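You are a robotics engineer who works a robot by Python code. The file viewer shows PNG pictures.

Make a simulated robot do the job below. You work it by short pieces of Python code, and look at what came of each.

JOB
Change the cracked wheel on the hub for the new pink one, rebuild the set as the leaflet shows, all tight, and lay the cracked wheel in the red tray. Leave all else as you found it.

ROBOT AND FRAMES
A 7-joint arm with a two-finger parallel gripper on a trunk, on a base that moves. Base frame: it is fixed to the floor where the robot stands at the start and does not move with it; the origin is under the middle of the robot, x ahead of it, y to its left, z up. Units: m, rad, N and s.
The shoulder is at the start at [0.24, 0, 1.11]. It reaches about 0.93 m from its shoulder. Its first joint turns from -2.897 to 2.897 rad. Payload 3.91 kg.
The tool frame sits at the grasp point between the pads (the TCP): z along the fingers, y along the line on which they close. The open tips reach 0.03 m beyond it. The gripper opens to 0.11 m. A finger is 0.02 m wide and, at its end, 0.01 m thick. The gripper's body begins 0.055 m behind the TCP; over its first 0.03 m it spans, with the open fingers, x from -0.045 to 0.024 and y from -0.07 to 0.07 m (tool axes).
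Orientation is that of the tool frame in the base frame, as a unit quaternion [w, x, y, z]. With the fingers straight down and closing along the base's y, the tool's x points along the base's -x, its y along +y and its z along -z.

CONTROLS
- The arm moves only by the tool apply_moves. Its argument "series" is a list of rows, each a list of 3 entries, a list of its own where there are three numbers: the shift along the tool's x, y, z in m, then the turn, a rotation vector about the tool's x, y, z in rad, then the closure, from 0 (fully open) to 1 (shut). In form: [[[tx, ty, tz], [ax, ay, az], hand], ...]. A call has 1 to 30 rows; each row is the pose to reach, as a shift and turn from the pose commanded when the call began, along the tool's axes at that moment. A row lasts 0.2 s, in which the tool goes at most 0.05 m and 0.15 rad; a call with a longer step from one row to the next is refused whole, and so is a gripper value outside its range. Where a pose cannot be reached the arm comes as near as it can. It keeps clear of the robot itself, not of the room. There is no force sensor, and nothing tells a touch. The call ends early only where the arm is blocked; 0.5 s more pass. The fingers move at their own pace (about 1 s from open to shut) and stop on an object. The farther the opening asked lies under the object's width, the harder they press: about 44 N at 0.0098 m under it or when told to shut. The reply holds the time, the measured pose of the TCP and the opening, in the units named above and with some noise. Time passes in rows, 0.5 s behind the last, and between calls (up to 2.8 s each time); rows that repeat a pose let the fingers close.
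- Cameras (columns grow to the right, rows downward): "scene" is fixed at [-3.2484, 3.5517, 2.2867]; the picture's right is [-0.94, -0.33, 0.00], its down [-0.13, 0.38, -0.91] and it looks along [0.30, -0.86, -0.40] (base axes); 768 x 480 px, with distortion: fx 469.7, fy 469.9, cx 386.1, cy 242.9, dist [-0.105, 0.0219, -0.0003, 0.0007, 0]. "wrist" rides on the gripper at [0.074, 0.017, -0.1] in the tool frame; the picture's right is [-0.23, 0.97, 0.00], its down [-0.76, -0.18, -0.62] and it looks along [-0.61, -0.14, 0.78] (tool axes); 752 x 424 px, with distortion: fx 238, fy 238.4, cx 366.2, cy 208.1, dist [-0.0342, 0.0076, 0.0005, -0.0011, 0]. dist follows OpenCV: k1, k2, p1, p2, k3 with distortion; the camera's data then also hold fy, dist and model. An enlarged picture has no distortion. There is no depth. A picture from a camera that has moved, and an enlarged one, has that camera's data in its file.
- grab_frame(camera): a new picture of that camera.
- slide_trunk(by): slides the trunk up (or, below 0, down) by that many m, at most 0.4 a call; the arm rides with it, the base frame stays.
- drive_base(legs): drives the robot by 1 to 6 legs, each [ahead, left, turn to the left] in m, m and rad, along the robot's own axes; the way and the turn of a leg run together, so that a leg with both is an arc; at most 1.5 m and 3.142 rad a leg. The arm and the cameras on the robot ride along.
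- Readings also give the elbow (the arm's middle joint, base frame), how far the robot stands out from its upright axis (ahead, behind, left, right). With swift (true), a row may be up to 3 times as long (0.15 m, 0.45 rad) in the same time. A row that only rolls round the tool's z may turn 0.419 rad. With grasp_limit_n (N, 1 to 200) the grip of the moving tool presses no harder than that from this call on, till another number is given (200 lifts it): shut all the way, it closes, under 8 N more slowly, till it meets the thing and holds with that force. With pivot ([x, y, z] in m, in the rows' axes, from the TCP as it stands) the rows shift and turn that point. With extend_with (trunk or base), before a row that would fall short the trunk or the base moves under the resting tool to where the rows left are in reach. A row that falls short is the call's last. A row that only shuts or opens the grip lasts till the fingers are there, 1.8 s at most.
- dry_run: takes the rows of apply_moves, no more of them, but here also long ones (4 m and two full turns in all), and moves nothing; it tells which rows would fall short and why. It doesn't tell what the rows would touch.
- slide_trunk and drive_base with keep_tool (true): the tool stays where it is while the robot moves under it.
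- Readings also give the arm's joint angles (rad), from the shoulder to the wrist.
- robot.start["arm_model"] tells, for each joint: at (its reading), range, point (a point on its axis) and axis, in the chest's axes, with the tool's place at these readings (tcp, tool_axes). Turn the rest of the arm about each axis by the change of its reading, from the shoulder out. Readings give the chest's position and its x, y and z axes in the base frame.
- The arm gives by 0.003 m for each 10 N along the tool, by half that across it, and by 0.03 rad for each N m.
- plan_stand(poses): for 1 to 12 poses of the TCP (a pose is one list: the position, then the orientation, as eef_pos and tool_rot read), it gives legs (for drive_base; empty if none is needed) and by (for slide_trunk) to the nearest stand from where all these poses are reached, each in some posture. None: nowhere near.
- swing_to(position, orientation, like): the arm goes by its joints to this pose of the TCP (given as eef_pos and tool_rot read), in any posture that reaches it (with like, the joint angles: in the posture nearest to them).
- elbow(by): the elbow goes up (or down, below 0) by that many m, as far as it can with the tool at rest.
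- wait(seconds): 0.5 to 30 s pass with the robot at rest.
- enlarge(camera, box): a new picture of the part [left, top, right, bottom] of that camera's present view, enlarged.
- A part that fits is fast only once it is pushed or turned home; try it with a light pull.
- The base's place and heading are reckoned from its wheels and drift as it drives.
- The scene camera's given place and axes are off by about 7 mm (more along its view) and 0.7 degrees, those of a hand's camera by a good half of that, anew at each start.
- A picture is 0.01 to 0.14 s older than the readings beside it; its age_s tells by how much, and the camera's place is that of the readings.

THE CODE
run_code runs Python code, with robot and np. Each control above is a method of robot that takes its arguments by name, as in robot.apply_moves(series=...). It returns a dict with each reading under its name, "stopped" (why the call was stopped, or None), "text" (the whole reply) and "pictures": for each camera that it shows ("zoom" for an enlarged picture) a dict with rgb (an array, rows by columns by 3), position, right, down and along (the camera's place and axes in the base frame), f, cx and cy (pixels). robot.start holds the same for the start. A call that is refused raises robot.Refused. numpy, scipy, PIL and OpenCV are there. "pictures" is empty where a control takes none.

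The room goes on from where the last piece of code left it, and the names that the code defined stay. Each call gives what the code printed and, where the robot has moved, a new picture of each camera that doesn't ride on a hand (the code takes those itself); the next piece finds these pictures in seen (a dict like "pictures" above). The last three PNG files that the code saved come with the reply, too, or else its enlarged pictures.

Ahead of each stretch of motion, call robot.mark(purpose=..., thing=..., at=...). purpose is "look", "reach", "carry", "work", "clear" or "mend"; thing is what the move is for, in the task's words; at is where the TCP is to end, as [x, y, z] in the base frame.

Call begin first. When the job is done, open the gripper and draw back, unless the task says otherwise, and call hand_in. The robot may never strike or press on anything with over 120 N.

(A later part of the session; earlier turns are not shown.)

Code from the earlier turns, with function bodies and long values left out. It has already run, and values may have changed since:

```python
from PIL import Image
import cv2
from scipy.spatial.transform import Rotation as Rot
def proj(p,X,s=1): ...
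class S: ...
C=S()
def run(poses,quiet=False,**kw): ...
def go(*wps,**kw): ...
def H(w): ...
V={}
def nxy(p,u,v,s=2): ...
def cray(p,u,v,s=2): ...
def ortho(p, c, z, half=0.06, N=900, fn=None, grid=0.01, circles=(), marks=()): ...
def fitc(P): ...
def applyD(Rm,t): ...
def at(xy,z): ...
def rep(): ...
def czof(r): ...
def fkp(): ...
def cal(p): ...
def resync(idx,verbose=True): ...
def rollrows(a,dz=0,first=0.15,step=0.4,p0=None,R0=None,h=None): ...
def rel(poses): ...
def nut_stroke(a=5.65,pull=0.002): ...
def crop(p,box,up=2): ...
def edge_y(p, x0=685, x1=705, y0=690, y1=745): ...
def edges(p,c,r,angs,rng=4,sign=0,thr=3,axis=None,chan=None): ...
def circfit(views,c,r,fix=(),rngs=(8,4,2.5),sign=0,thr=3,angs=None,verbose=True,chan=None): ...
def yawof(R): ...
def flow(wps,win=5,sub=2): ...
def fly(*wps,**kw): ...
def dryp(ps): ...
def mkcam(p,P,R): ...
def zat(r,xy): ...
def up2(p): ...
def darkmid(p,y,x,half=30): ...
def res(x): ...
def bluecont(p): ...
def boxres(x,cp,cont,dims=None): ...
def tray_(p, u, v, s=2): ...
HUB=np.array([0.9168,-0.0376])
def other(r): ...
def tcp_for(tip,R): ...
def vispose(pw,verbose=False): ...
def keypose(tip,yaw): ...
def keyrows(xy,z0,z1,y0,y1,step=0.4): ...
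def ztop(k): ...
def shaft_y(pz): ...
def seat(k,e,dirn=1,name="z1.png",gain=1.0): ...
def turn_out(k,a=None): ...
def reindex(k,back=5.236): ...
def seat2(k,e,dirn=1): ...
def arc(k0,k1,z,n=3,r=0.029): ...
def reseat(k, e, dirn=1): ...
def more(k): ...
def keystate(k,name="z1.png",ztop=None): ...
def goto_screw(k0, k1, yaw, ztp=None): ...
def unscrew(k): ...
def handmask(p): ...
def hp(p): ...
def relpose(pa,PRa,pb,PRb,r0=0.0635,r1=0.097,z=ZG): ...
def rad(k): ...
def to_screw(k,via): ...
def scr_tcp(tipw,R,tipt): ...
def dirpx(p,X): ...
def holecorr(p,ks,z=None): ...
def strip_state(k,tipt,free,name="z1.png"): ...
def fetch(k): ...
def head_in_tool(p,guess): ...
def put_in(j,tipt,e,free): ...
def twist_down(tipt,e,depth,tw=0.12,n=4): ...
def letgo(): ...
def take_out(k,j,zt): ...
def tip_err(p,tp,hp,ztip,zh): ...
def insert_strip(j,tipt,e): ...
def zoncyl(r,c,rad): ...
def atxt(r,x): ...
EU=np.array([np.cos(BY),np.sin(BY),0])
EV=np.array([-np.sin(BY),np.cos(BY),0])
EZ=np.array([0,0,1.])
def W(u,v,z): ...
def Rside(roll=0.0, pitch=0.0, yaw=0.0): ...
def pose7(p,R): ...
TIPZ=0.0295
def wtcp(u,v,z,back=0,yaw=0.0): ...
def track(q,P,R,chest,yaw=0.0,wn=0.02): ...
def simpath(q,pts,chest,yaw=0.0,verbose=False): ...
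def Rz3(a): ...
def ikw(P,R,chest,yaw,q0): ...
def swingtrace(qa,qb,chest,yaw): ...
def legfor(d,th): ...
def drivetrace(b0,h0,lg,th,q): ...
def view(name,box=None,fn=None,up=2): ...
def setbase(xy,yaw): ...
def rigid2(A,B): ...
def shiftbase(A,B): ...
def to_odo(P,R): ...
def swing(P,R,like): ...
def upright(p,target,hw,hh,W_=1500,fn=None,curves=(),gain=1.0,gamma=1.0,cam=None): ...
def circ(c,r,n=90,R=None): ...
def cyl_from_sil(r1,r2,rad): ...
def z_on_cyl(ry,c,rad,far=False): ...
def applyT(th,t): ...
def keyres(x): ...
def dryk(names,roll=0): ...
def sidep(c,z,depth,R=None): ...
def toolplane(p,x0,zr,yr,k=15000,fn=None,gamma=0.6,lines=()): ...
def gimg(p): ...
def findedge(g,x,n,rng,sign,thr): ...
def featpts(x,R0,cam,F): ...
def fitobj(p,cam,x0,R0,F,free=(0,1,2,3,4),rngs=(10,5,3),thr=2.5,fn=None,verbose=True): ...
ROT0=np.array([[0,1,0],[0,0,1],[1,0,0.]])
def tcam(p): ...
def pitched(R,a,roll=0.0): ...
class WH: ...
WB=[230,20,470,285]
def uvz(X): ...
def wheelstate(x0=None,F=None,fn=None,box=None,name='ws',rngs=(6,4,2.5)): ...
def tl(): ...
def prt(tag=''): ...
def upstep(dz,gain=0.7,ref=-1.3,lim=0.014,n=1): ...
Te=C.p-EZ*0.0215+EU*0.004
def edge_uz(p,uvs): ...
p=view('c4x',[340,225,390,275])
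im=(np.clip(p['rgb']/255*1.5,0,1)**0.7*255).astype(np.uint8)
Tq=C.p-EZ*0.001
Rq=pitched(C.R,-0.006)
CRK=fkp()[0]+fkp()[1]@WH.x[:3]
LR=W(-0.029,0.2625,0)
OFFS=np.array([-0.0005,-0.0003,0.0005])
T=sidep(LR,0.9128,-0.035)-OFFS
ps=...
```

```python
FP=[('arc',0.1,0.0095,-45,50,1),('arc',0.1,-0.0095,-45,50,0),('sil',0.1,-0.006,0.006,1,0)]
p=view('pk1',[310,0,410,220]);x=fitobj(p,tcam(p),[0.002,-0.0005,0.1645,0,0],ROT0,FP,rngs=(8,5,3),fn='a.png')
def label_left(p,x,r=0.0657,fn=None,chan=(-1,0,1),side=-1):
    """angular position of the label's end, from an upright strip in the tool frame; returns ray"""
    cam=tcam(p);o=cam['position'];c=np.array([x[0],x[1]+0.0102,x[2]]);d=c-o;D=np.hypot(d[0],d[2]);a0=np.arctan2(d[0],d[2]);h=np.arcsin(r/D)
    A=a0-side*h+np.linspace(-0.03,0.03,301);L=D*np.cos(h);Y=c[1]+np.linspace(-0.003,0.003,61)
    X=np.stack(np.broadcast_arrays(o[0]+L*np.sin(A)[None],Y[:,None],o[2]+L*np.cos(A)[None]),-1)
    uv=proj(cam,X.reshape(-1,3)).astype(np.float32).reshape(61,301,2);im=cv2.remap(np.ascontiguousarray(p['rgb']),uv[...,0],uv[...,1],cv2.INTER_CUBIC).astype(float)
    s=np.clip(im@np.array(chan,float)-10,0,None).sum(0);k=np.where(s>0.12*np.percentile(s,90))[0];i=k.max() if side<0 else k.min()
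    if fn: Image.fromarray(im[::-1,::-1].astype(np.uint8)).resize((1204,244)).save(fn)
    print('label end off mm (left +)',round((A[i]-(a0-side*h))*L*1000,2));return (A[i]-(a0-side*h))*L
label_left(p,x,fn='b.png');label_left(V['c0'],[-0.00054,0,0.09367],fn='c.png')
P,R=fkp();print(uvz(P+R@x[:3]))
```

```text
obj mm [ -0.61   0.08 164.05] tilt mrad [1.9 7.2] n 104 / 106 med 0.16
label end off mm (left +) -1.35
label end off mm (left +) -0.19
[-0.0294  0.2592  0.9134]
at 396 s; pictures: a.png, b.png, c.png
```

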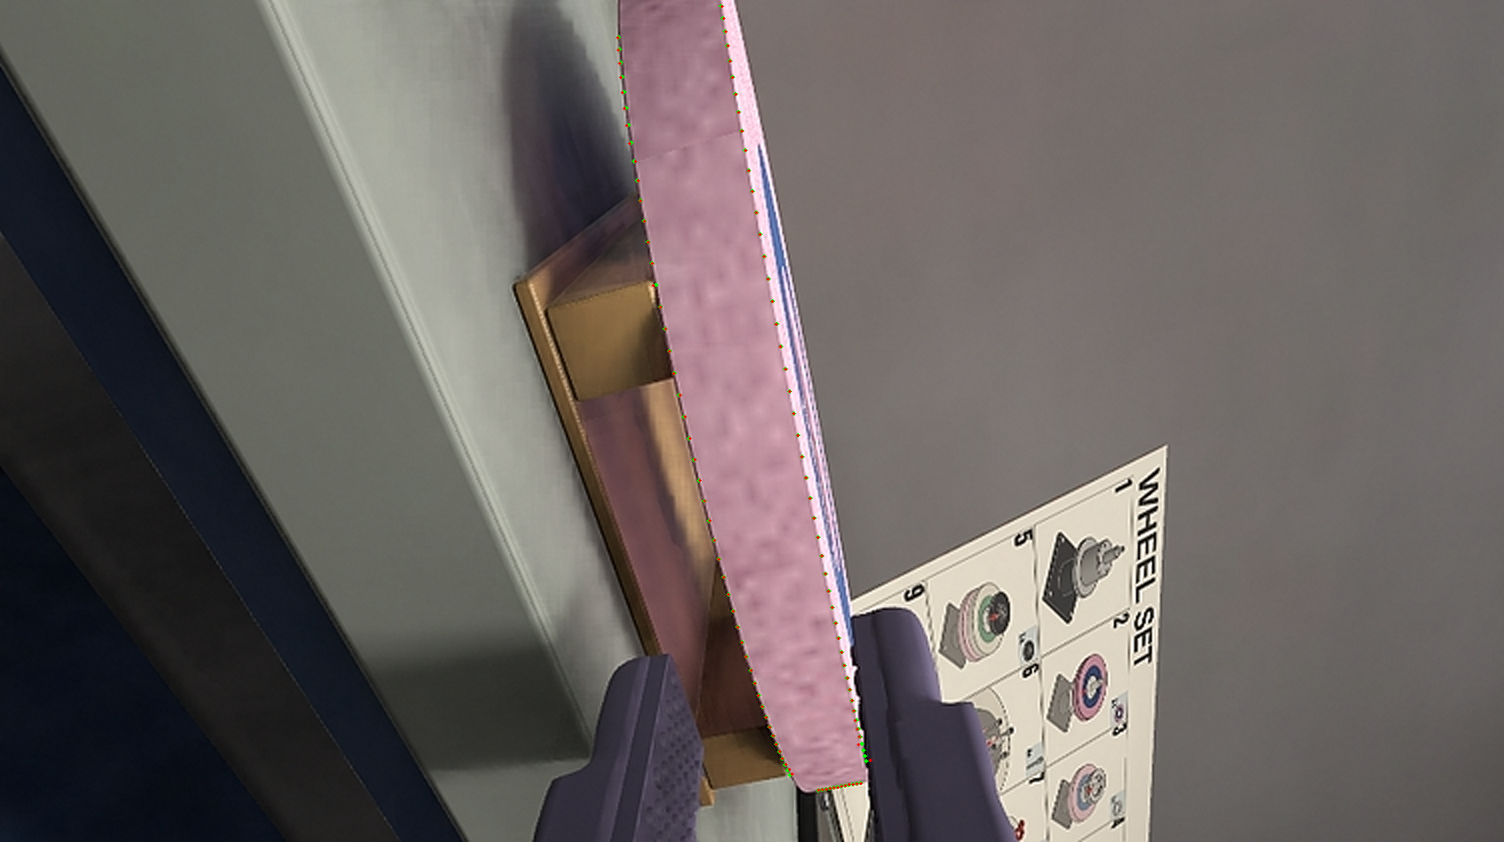

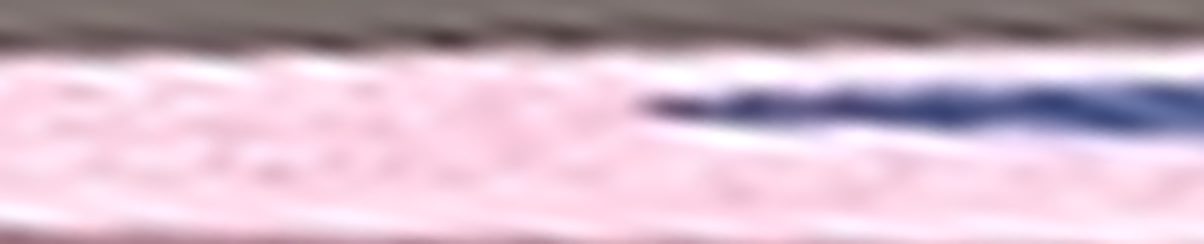

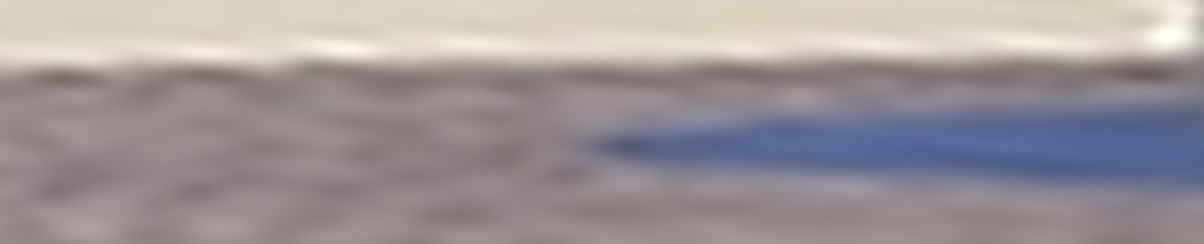

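```python
T=C.p+EU*0.0705-EV*0.0015+EZ*0.0003
fly((T-EU*0.015,None,None,0.02),(T,None,None,0.009));rep()
FP=[('arc',0.1,0.0095,-45,8,1),('arc',0.1,-0.0095,-45,8,0),('arc',0.1,-0.0095,36,50,0),('sil',0.1,-0.006,0.006,1,0)]
wheelstate(x0=[-0.0005,0,0.0937,0,0],F=FP,fn='a.png',name='pk2',rngs=(8,4,2.5));label_left(V['pk2'],WH.x,fn='b.png')
```

```text
rows 7
t 397.9 cmd [0.7789 0.2159 0.9126] dp mm [ 4.6  0.1 -0.6] dr [ 0.    -0.002  0.002] w 0.0274 q [-0.621, 1.506, 2.089, 1.946, 0.691, -0.874, -0.606] cz 1.12
FK [0.7791 0.2162 0.9138] err mm [0.23 0.34 1.24] rot mrad [ 0.2 -1.1 -4. ] w 0.0274 q [-0.621  1.506  2.089  1.946  0.691 -0.874 -0.606] [0.1165, -0.0154, 1.12]
obj mm [-1.25  0.79 93.18] tilt mrad [0.7 2.3] n 54 / 71 med 0.09
wheel uvz mm [-29.1 260.  914.7] nose-down mrad 1.2 left-up mrad 0.8
label end off mm (left +) -0.69
at 398 s; pictures: scene, a.png, b.png
```

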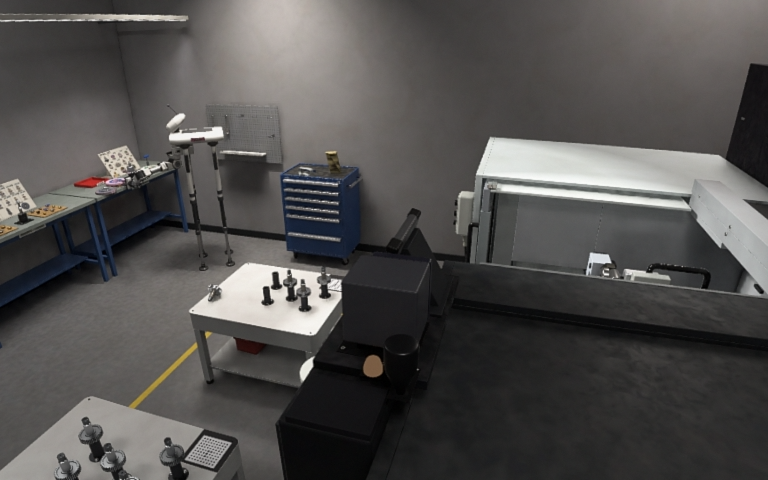

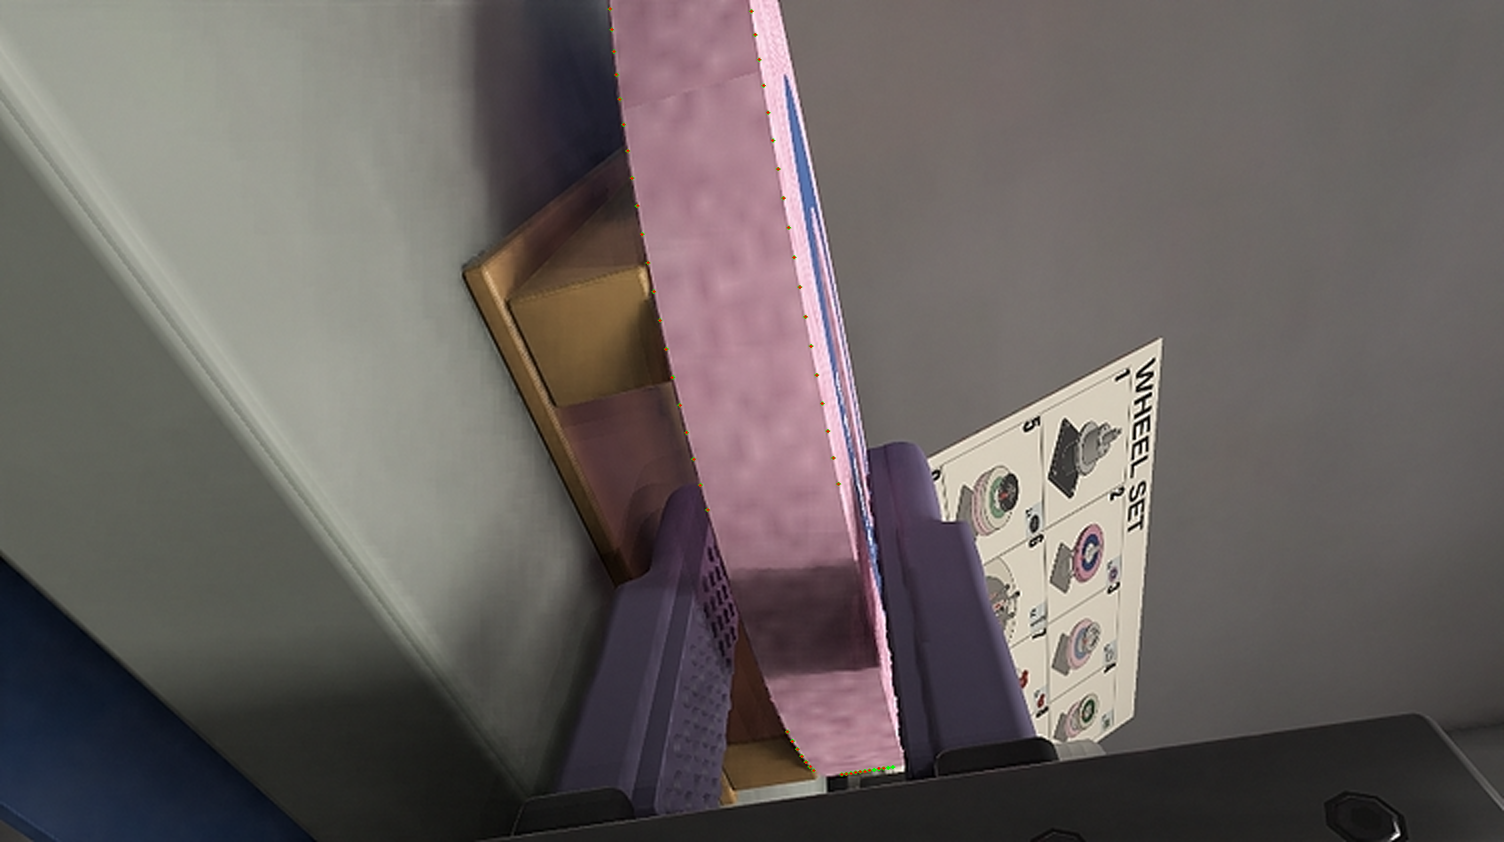

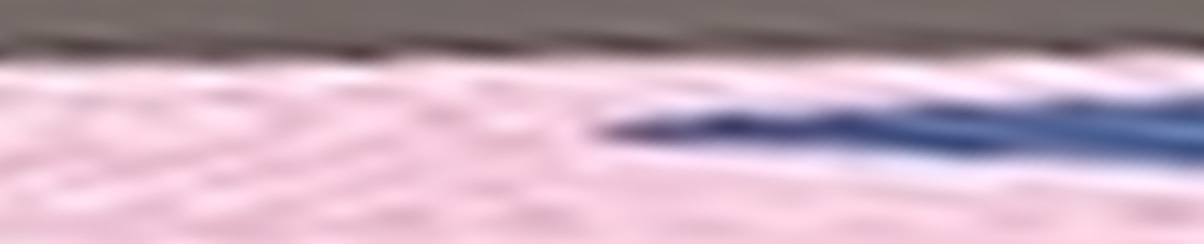

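```python
Pg=C.p+EZ*0.0006;Rg=C.R.copy()
WH.x=np.array([-0.00125,0,0.0932,0,0])
def over_hub(zc,R=None):
    R=Rside(0) if R is None else R
    return at(HUB,zc)-R@WH.x[:3]
OFFS=np.array([-0.0005,-0.0002,0.0])
robot.mark(purpose="carry",thing="pink wheel",at=[float(x) for x in over_hub(0.964)])
run([(Pg,Rg,1.0)],quiet=True)
Th=over_hub(1.028)-OFFS
ps=flow([(Pg+EZ*0.008,pitched(Rg,0.025),None,0.006),(Pg+EZ*0.04,pitched(Rg,0.015),None,0.018),(at(Pg,1.05)-EV*0.06+EU*0.008,Rside(0),None,0.035),(at(Th,1.094)+EV*0.12,None,None,0.035),(at(Th,1.095)+EV*0.02,None,None,0.03),(at(Th,1.088),None,None,0.015),(at(Th,1.05),None,None,0.018),(Th,None,None,0.01)])
print([uvz(p[0]+p[1]@WH.x[:3]).tolist() for p in ps])
run(ps);prt();rep()
wheelstate(x0=WH.x,F=FP,fn='a.png',name='pk3');label_left(V['pk3'],WH.x);view('pk3z',[190,50,430,250],'b.png');
```

```text
[[-0.0293, 0.26, 0.9153], [-0.0293, 0.26, 0.921], [-0.0293, 0.26, 0.9322], [-0.0291, 0.2583, 0.948], [-0.0279, 0.2497, 0.9694], [-0.0259, 0.2343, 0.9955], [-0.0236, 0.2172, 1.0227], [-0.0198, 0.1972, 1.0462], [-0.014, 0.1734, 1.0647], [-0.0068, 0.1468, 1.0793], [-0.0017, 0.1196, 1.0897], [0.0005, 0.0916, 1.0943], [0.0005, 0.063, 1.0946], [0.0005, 0.036, 1.0944], [0.0005, 0.015, 1.0922], [0.0005, 0.0042, 1.0848], [0.0005, 0.0002, 1.0728], [0.0005, 0.0002, 1.0582], [0.0005, 0.0002, 1.0462], [0.0005, 0.0002, 1.0368], [0.0005, 0.0002, 1.0306], [0.0005, 0.0002, 1.028]]
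t 404.1 cmd [ 0.8242 -0.0417  1.028 ] dp mm [5.  0.  0.9] dr [0.005 0.005 0.005] w 0.0198 q [-0.007, 1.721, 1.916, 1.984, 0.084, -1.339, -0.382] cz 1.1206
 t 404.1 centre [   0.3   -0.  1029. ] nose-down 5.7 left-up 2.7 | cmd nose-up -0.0 err [-0.2 -0.   1.5] chest [0.1163, -0.0154, 1.1206]
FK [ 0.824  -0.0418  1.0295] err mm [-0.22 -0.06  1.55] rot mrad [ 2.4  5.8 -1.8] w 0.0198 q [-0.007  1.721  1.916  1.984  0.084 -1.339 -0.382] [0.1163, -0.0154, 1.1206]
obj mm [-0.83 -0.33 92.55] tilt mrad [-0.7  3.3] n 54 / 71 med 0.17
wheel uvz mm [  -0.4    0.4 1028.7] nose-down mrad 9.0 left-up mrad 2.0
label end off mm (left +) -0.91
at 404 s; pictures: scene, a.png, b.png
```

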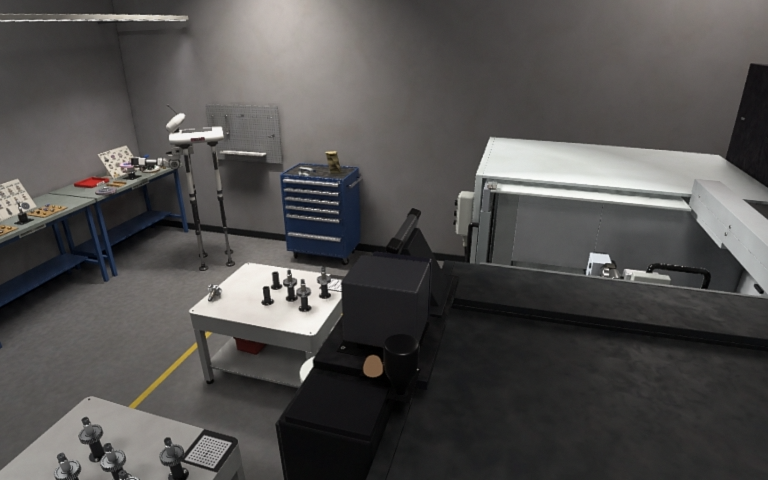

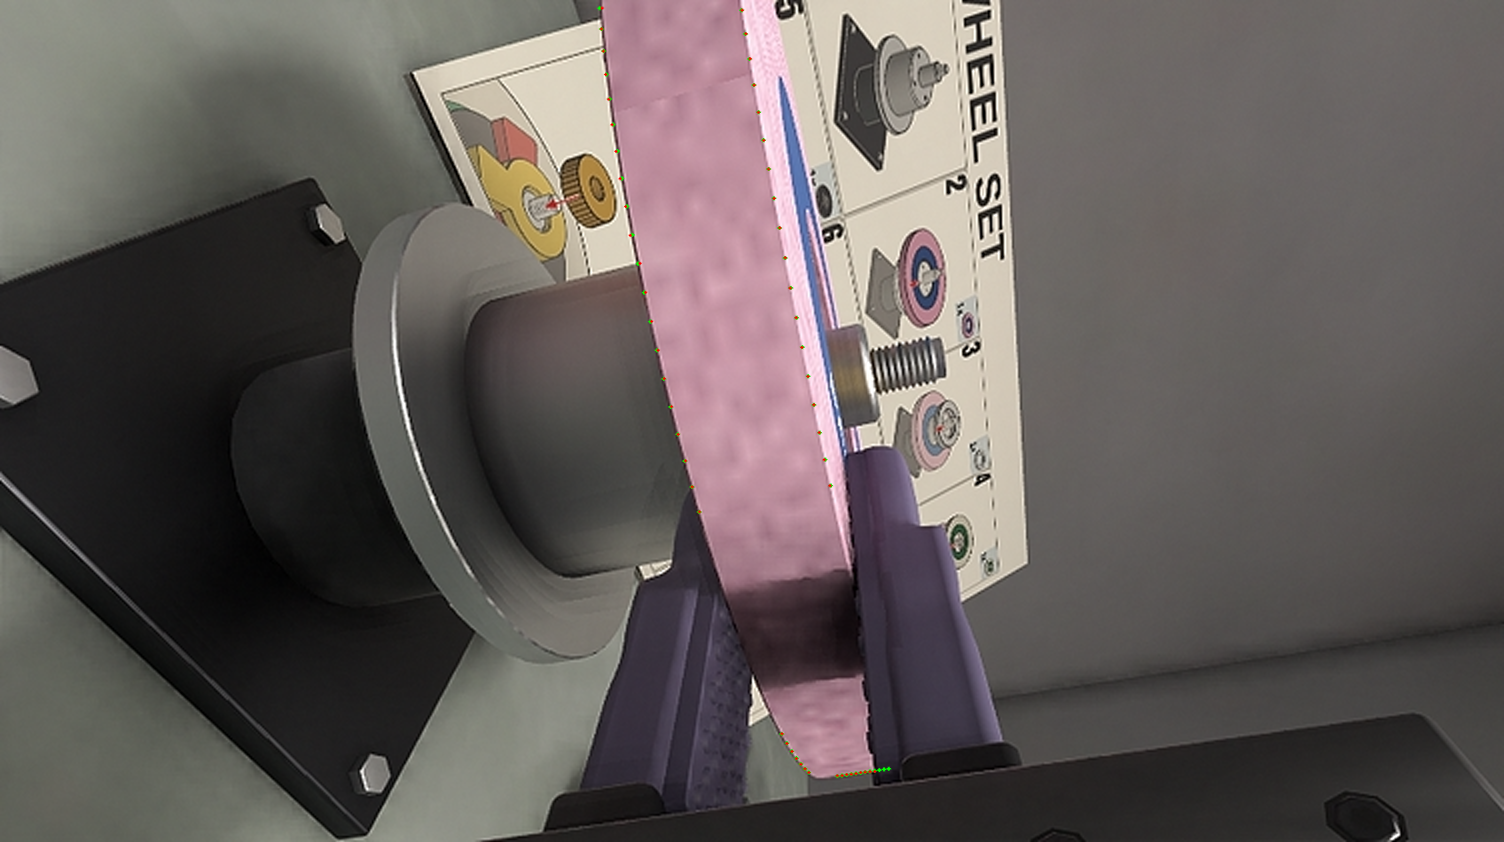

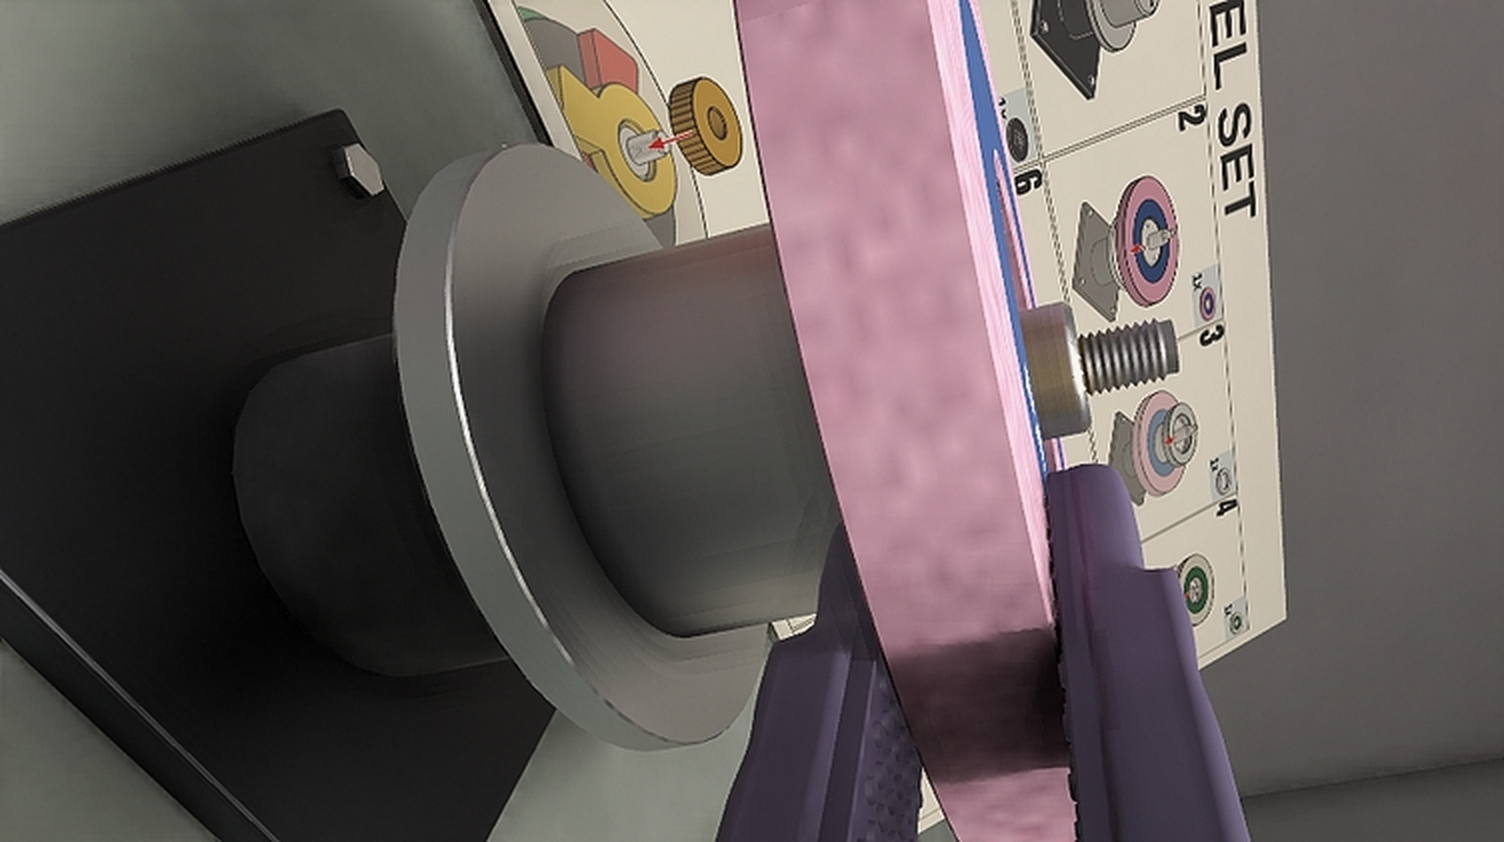

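```python
def hubfit(p,F,fn=None,x0=None):
    P,R=cal(p)['tool'];c=R.T@(at(HUB,1.0)-P);n=ROT0.T@R.T@EZ
    x=fitobj(p,tcam(p),np.r_[c,-n[1],n[0]] if x0 is None else x0,ROT0,F,rngs=(7,4,2.5),fn=fn,verbose=False)
    N=ROT0@Rot.from_rotvec([x[3],x[4],0]).as_matrix()[:,2];t=-x[1]/N[1];a=x[:3]+N*t
    print("hub axis at the hand's plane: x %.2f z %.2f mm; wheel centre height %.2f; hand nose-up %.1f left-down %.1f mrad"%(a[0]*1000,a[2]*1000,(1+t)*1000,x[4]*1000,x[3]*1000));return a,t,x
FH=[('sil',0.0377,-0.043,-0.008,-1,0),('sil',0.0377,-0.043,-0.022,1,0),('arc',0.06,-0.0545,-70,70,0),('sil',0.0123,0.038,0.042,1,0),('sil',0.0123,0.038,0.042,-1,0),('arc',0.06,-0.046,-135,-95,0)]
a,t,x=hubfit(V['pk3z'],FH,'a.png')
hubfit(V['pk3'],FH)
FH0=[('sil',0.0377,-0.007,0.004,-1,0),('sil',0.0377,-0.003,0.004,1,0),('sil',0.0123,0.015,0.040,1,0),('sil',0.0123,0.015,0.040,-1,0),('arc',0.0377,0.0055,-60,60,1),('sil',0.06,-0.023,-0.012,-1,0)]
hubfit(V['c0'],FH0,'b.png');
rf=upright(V['pk3z'],at(HUB,0.975),0.08,0.05);print(z_on_cyl(cray(V['pk3z'],397,320),HUB,0.06))
```

```text
hub axis at the hand's plane: x -1.29 z 91.33 mm; wheel centre height 1026.46; hand nose-up -9.1 left-down -4.1 mrad
hub axis at the hand's plane: x -1.25 z 91.27 mm; wheel centre height 1026.51; hand nose-up -9.9 left-down -4.9 mrad
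hub axis at the hand's plane: x -0.66 z 94.01 mm; wheel centre height 964.70; hand nose-up -7.3 left-down -2.5 mrad
0.9476927307357651
at 404 s; pictures: a.png, b.png
```

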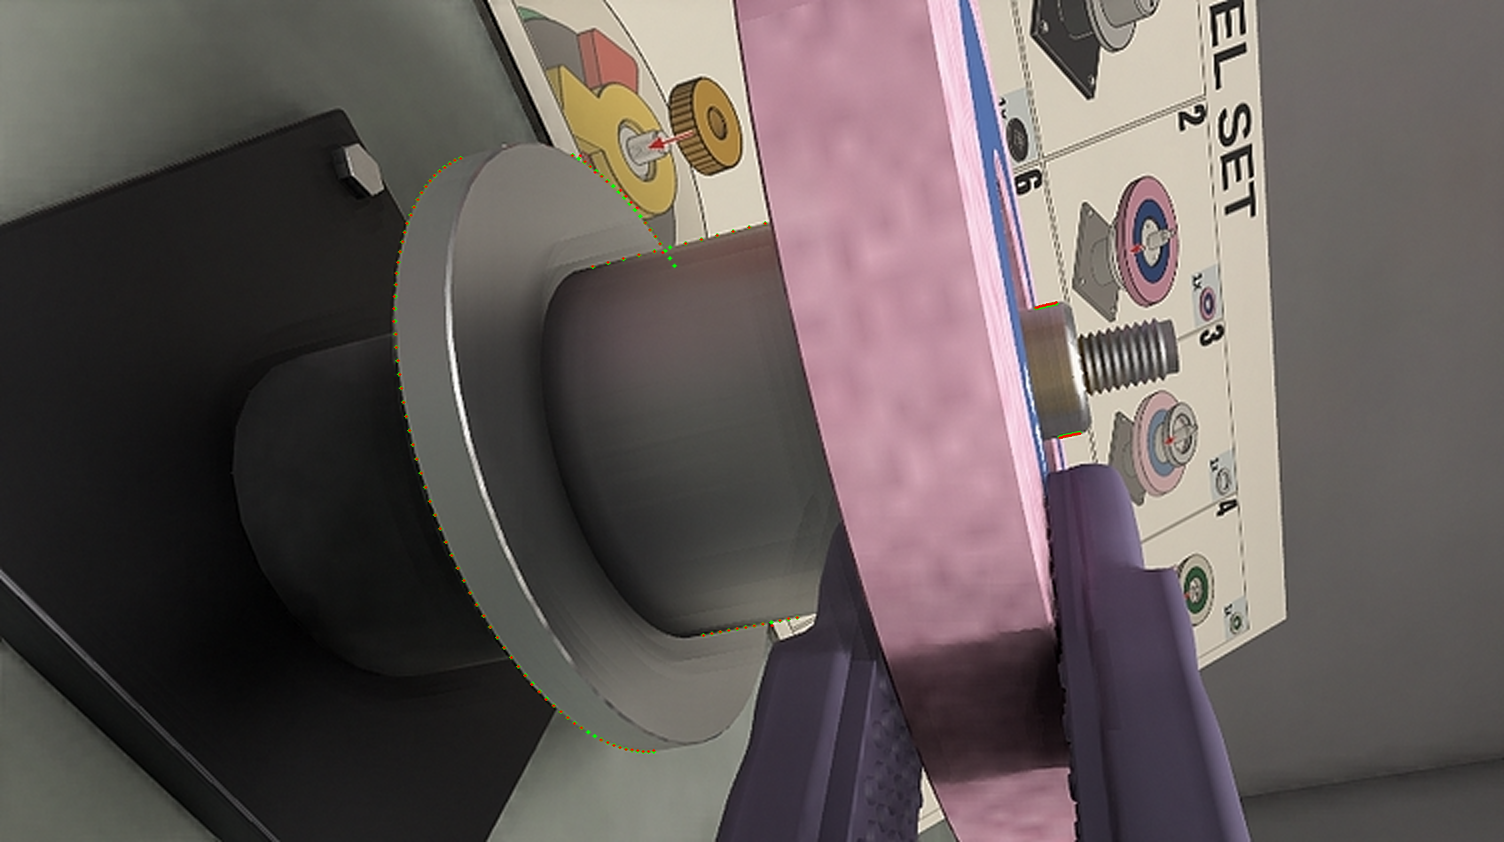

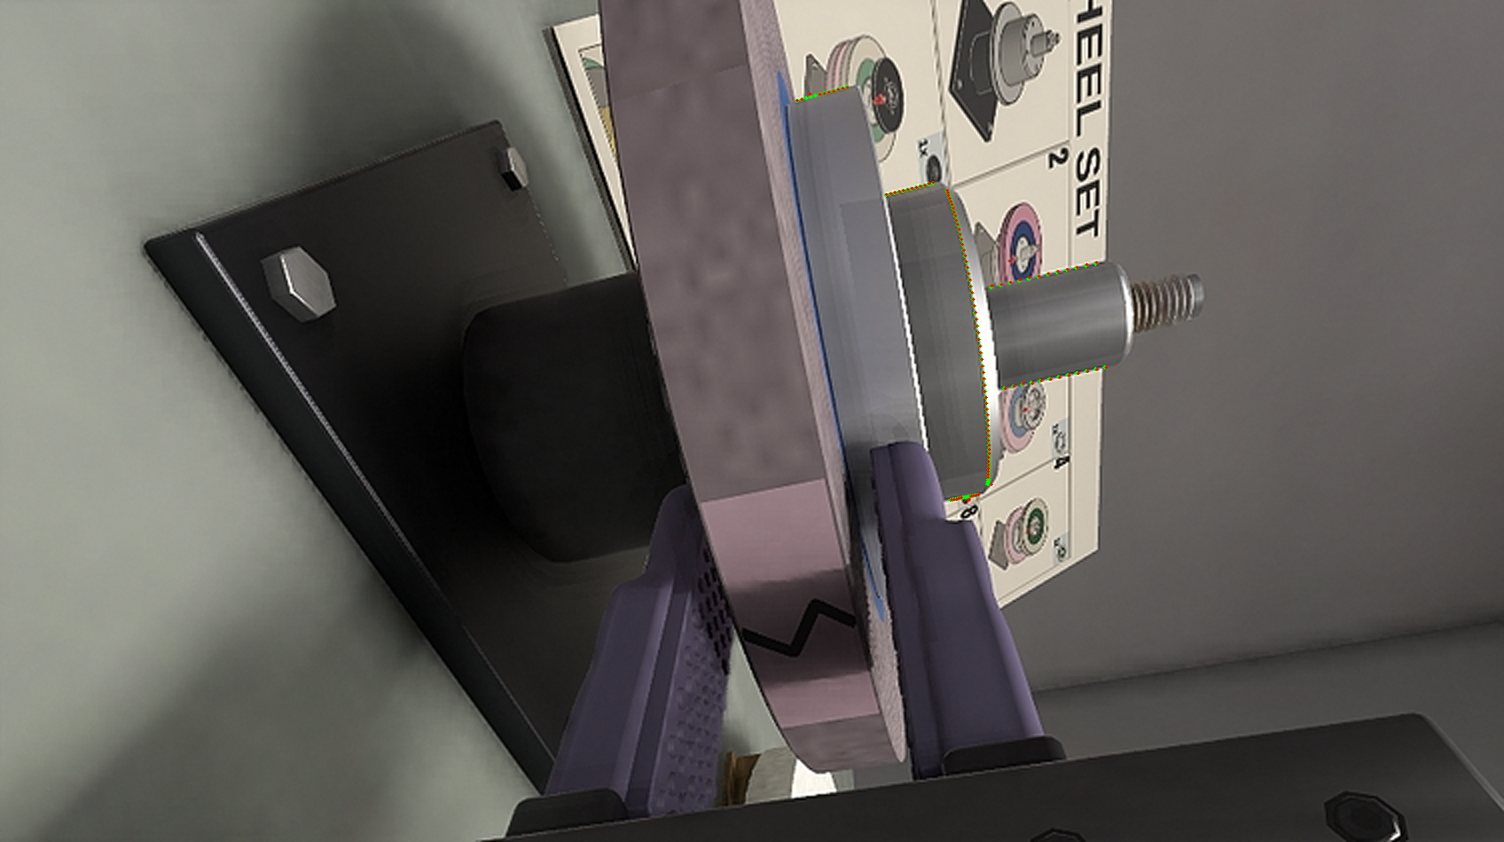

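```python
WH.x=np.array([-0.001,0,0.0928,0,0])
class WC: pass
WC.c=C.p+C.R@WH.x[:3];WC.a=0.0;WC.r=0.0;WC.R0=C.R.copy()
def wmove(du=0,dv=0,dz=0,da=0,dr=0,n=1,h=1.0,front=True):
    ps=[]
    for t in np.arange(1,n+1)/n:
        s=min(1,t*n/max(1,n/2)) if front else t
        R=pitched(WC.R0,WC.a+da*s,WC.r+dr*s);ps.append((WC.c+(EU*du+EV*dv)*s+EZ*dz*t-R@WH.x[:3],R,h))
    WC.c=WC.c+EU*du+EV*dv+EZ*dz;WC.a+=da;WC.r+=dr;run(ps,quiet=True);prt()
wmove(du=-0.001,dv=-0.0002,dz=-0.018,da=0.006,dr=-0.002,n=6)
p=view('pk4',WB);hubfit(p,[('sil',0.0377,-0.043,-0.02,-1,0),('sil',0.0377,-0.043,-0.035,1,0),('arc',0.06,-0.0545,-70,70,0),('sil',0.0123,0.026,0.042,1,0),('sil',0.0123,0.026,0.042,-1,0)],'a.png');
```

```text
t 406.3 centre [  -1.4   -0.4 1012.1] nose-down -2.1 left-up -2.8 | cmd nose-up 6.0 err [-0.5 -0.1  2.5] chest [0.1164, -0.0154, 1.1206]
hub axis at the hand's plane: x -0.96 z 92.12 mm; wheel centre height 1009.01; hand nose-up -5.5 left-down 0.4 mrad
at 406 s; pictures: scene, a.png
```

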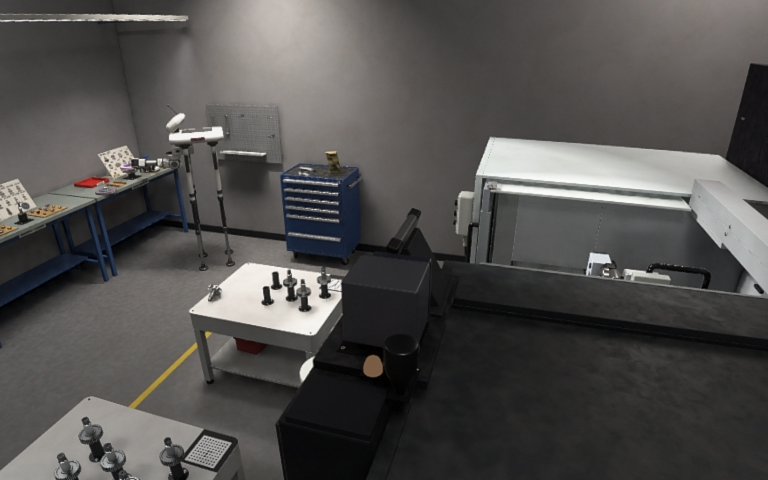

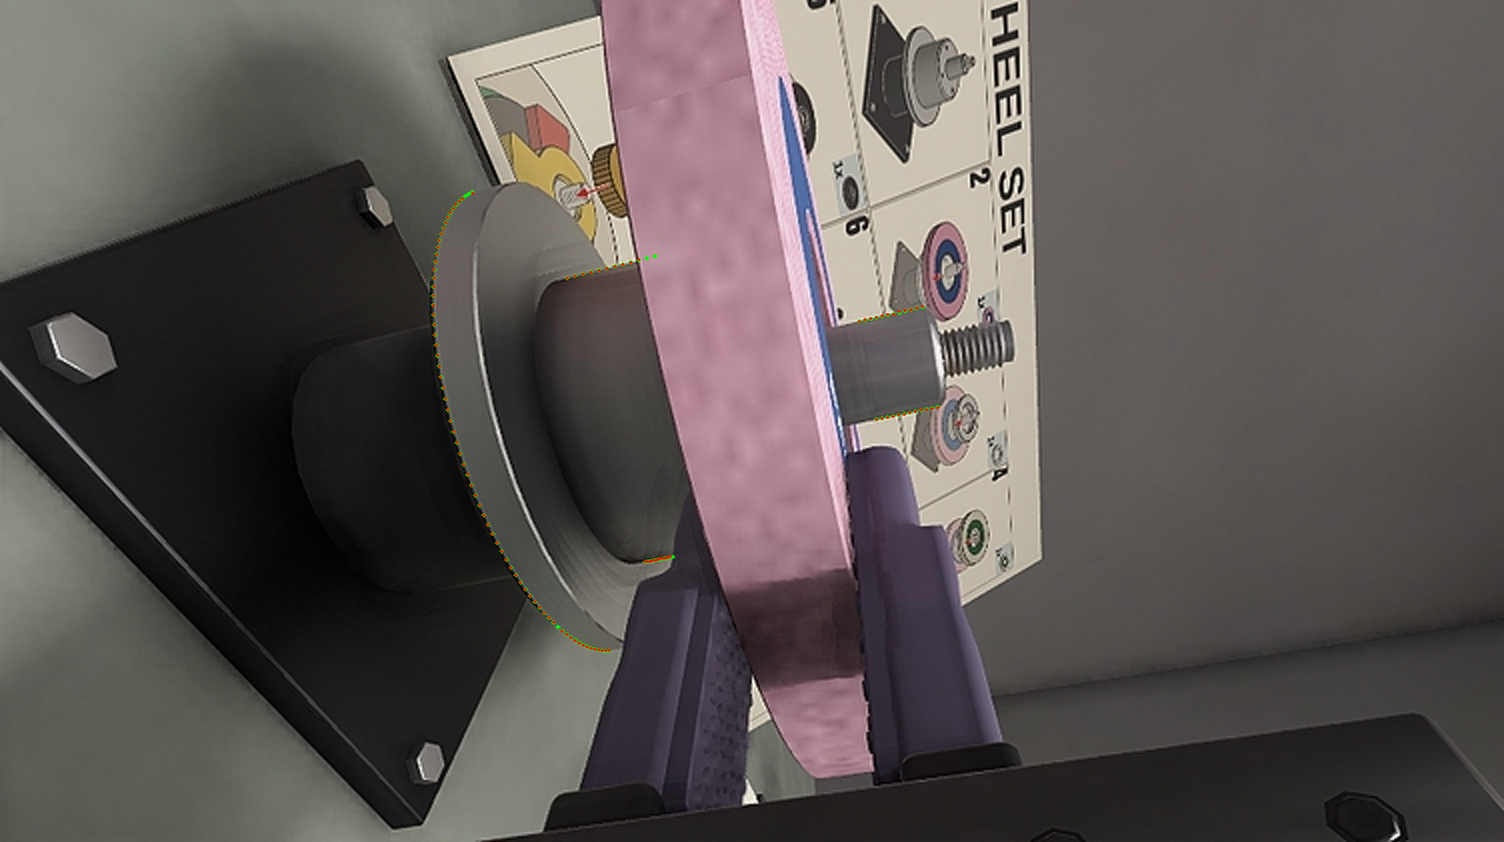

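```python
for dz,n in ((-0.016,4),(-0.022,4)):
    wmove(dz=dz,n=n)
    c,p_,r_=tl();lag=c[2]-WC.c[2]*1000
    if lag>4.5 or abs(p_)>14: print("binding?");break
else:
    wmove(dz=-0.0095,n=3)
p=view('pk5',WB);hubfit(p,[('sil',0.0377,-0.02,0.004,-1,0),('sil',0.0377,-0.003,0.004,1,0),('sil',0.0123,0.015,0.040,1,0),('sil',0.0123,0.015,0.040,-1,0),('arc',0.0377,0.0055,-60,60,1)],'a.png');
```

```text
t 407.5 centre [ -1.4  -0.4 996.1] nose-down -3.4 left-up -5.0 | cmd nose-up 6.0 err [-0.5 -0.3  2.3] chest [0.1164, -0.0153, 1.1206]
 t 408.9 centre [ -1.3  -0.1 974.2] nose-down -4.6 left-up -2.6 | cmd nose-up 6.0 err [-0.4 -0.2  2.4] chest [0.1163, -0.0153, 1.1206]
 t 409.6 centre [ -0.8   0.4 967.2] nose-down -7.1 left-up -3.1 | cmd nose-up 6.0 err [0.1 0.1 4.6] chest [0.1162, -0.0154, 1.1207]
hub axis at the hand's plane: x -1.12 z 92.55 mm; wheel centre height 965.29; hand nose-up 0.5 left-down 3.4 mrad
at 410 s; pictures: scene, a.png
```

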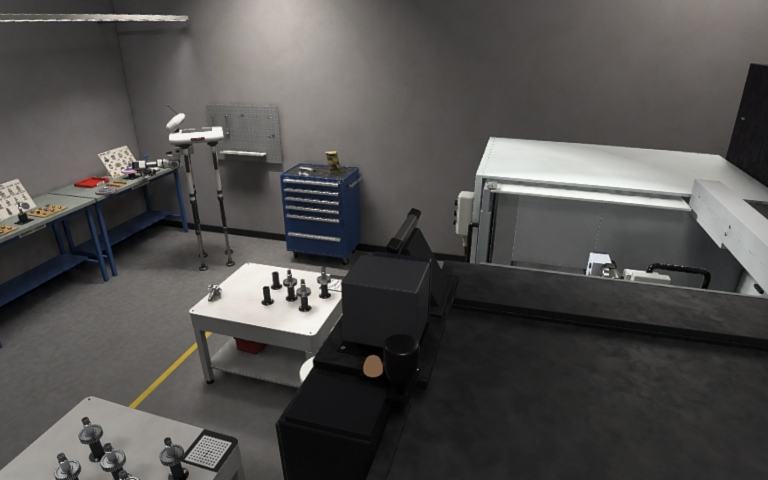

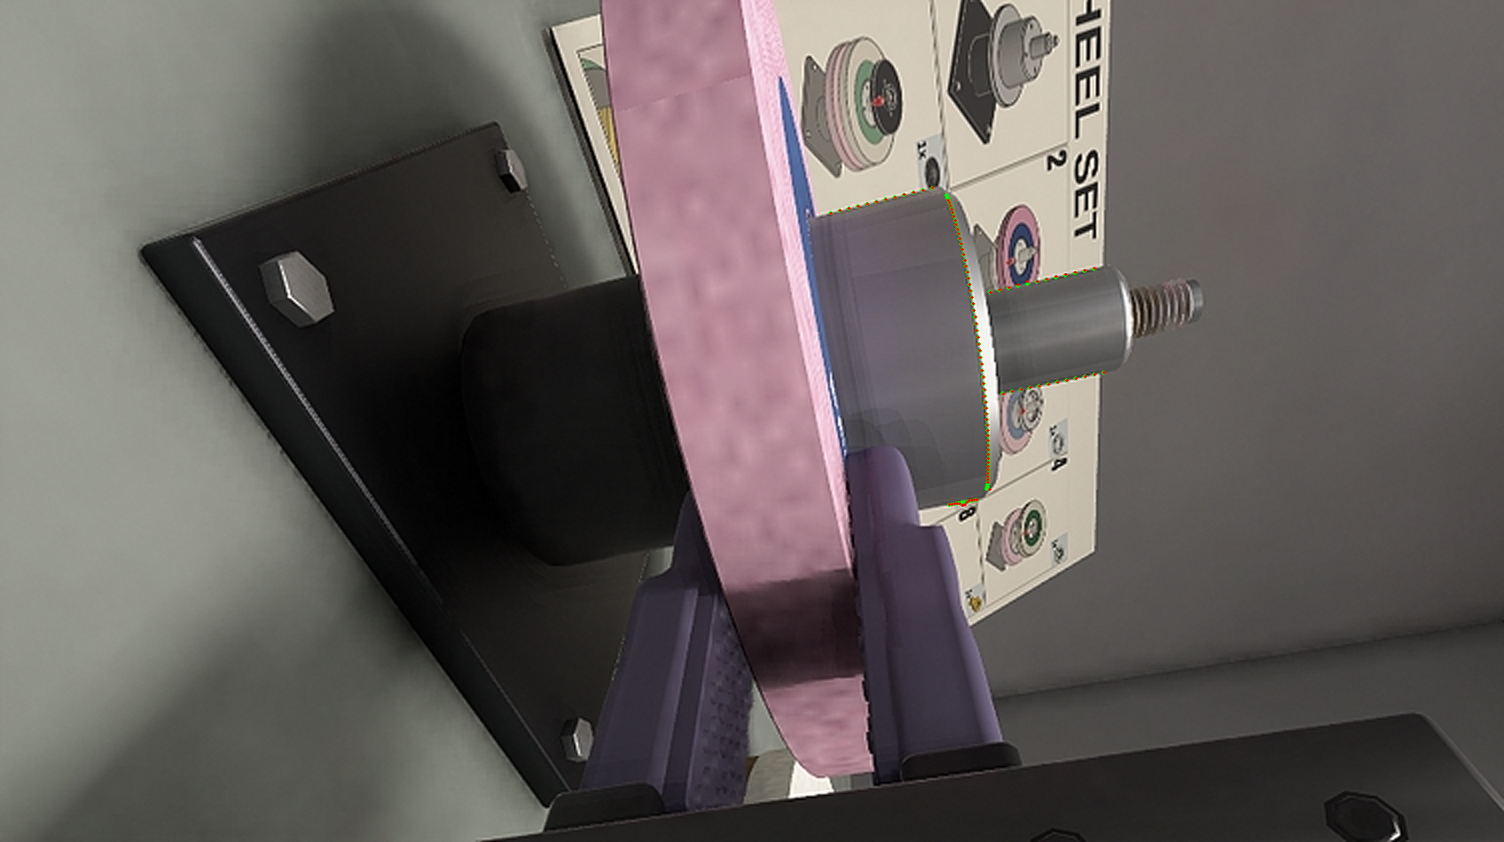

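```python
robot.mark(purpose="clear",thing="pink wheel",at=[float(x) for x in C.p-EU*0.055])
run([(C.p+EZ*0.001,pitched(C.R,-0.004),H(0.03))],quiet=True);prt()
print(uvz(CRK))
RF=Rside(np.pi/2)
def tipsat(u,v,z): return W(u,v,z)-EU*TIPZ
uc,vc,_=uvz(CRK)
robot.mark(purpose="reach",thing="spacer ring",at=[float(x) for x in tipsat(uc-0.024,vc,0.911)])
ps=flow([(C.p-EU*0.03,None,None,0.015),(C.p-EU*0.06,None,None,0.022),(tipsat(-0.19,0.33,0.96),RF,0.0,0.04,0.14),(tipsat(-0.19,vc,0.925),None,None,0.035),(tipsat(uc-0.05,vc,0.914),None,None,0.018)])
print([uvz(p[0]+p[1][:,2]*TIPZ).tolist() for p in ps]);dryp(ps)
```

```text
t 411.4 centre [ -0.2  -0.6 964. ] nose-down -0.7 left-up -3.9 | cmd nose-up 2.0 err [ 0.7 -0.5  1. ] chest [0.1161, -0.0163, 1.1202]
[-0.1012  0.4748  0.8878]
[[-0.0687, 0.0012, 0.963], [-0.0792, 0.0012, 0.963], [-0.0957, 0.0012, 0.963], [-0.1128, 0.0041, 0.963], [-0.1256, 0.0184, 0.9628], [-0.1328, 0.0441, 0.9626], [-0.1385, 0.0727, 0.9623], [-0.1442, 0.1013, 0.9621], [-0.1499, 0.1299, 0.9618], [-0.1557, 0.1585, 0.9616], [-0.1614, 0.187, 0.9613], [-0.1671, 0.2156, 0.961], [-0.1728, 0.2442, 0.9608], [-0.1786, 0.2728, 0.9605], [-0.1843, 0.3014, 0.9603], [-0.1883, 0.3311, 0.9577], [-0.19, 0.3622, 0.9522], [-0.19, 0.3944, 0.9444], [-0.19, 0.4265, 0.9367], [-0.1884, 0.4555, 0.9292], [-0.1807, 0.4716, 0.9231], [-0.1667, 0.4748, 0.9184], [-0.1559, 0.4748, 0.9153], [-0.1512, 0.4748, 0.914]]
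every row is in reach
at 411 s; pictures: scene
```

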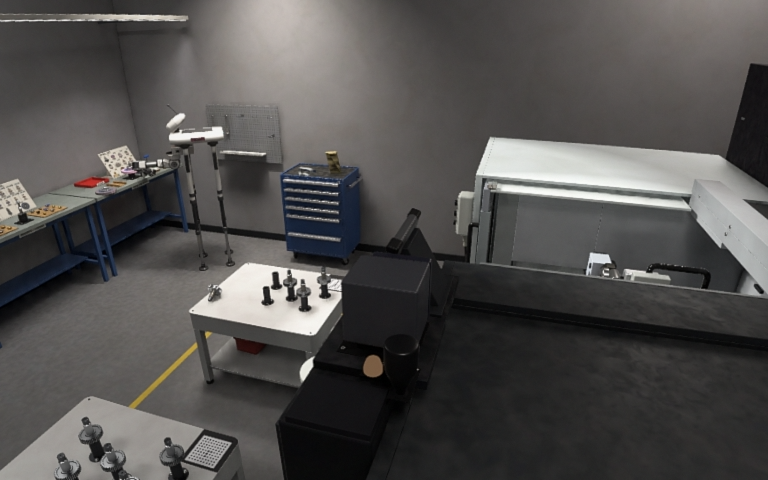

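```python
run(ps);rep();view('sp0',None,'w.png');p=view('sp0z',[230,30,500,260],'a.png')
```

```text
t 416.5 cmd [0.708  0.4255 0.914 ] dp mm [ 1.8 -0.9  0.2] dr [-0.003 -0.001  0.008] w 0.1078 q [-0.881, 1.684, 2.231, 1.733, 1.262, -0.689, 0.227] cz 1.1171
FK [0.7076 0.4255 0.9137] err mm [-0.39 -0.   -0.34] rot mrad [-1.1  0.4  1.7] w 0.1078 q [-0.881  1.684  2.231  1.733  1.262 -0.689  0.227] [0.1138, -0.0154, 1.1171]
at 417 s; pictures: scene, w.png, a.png
```

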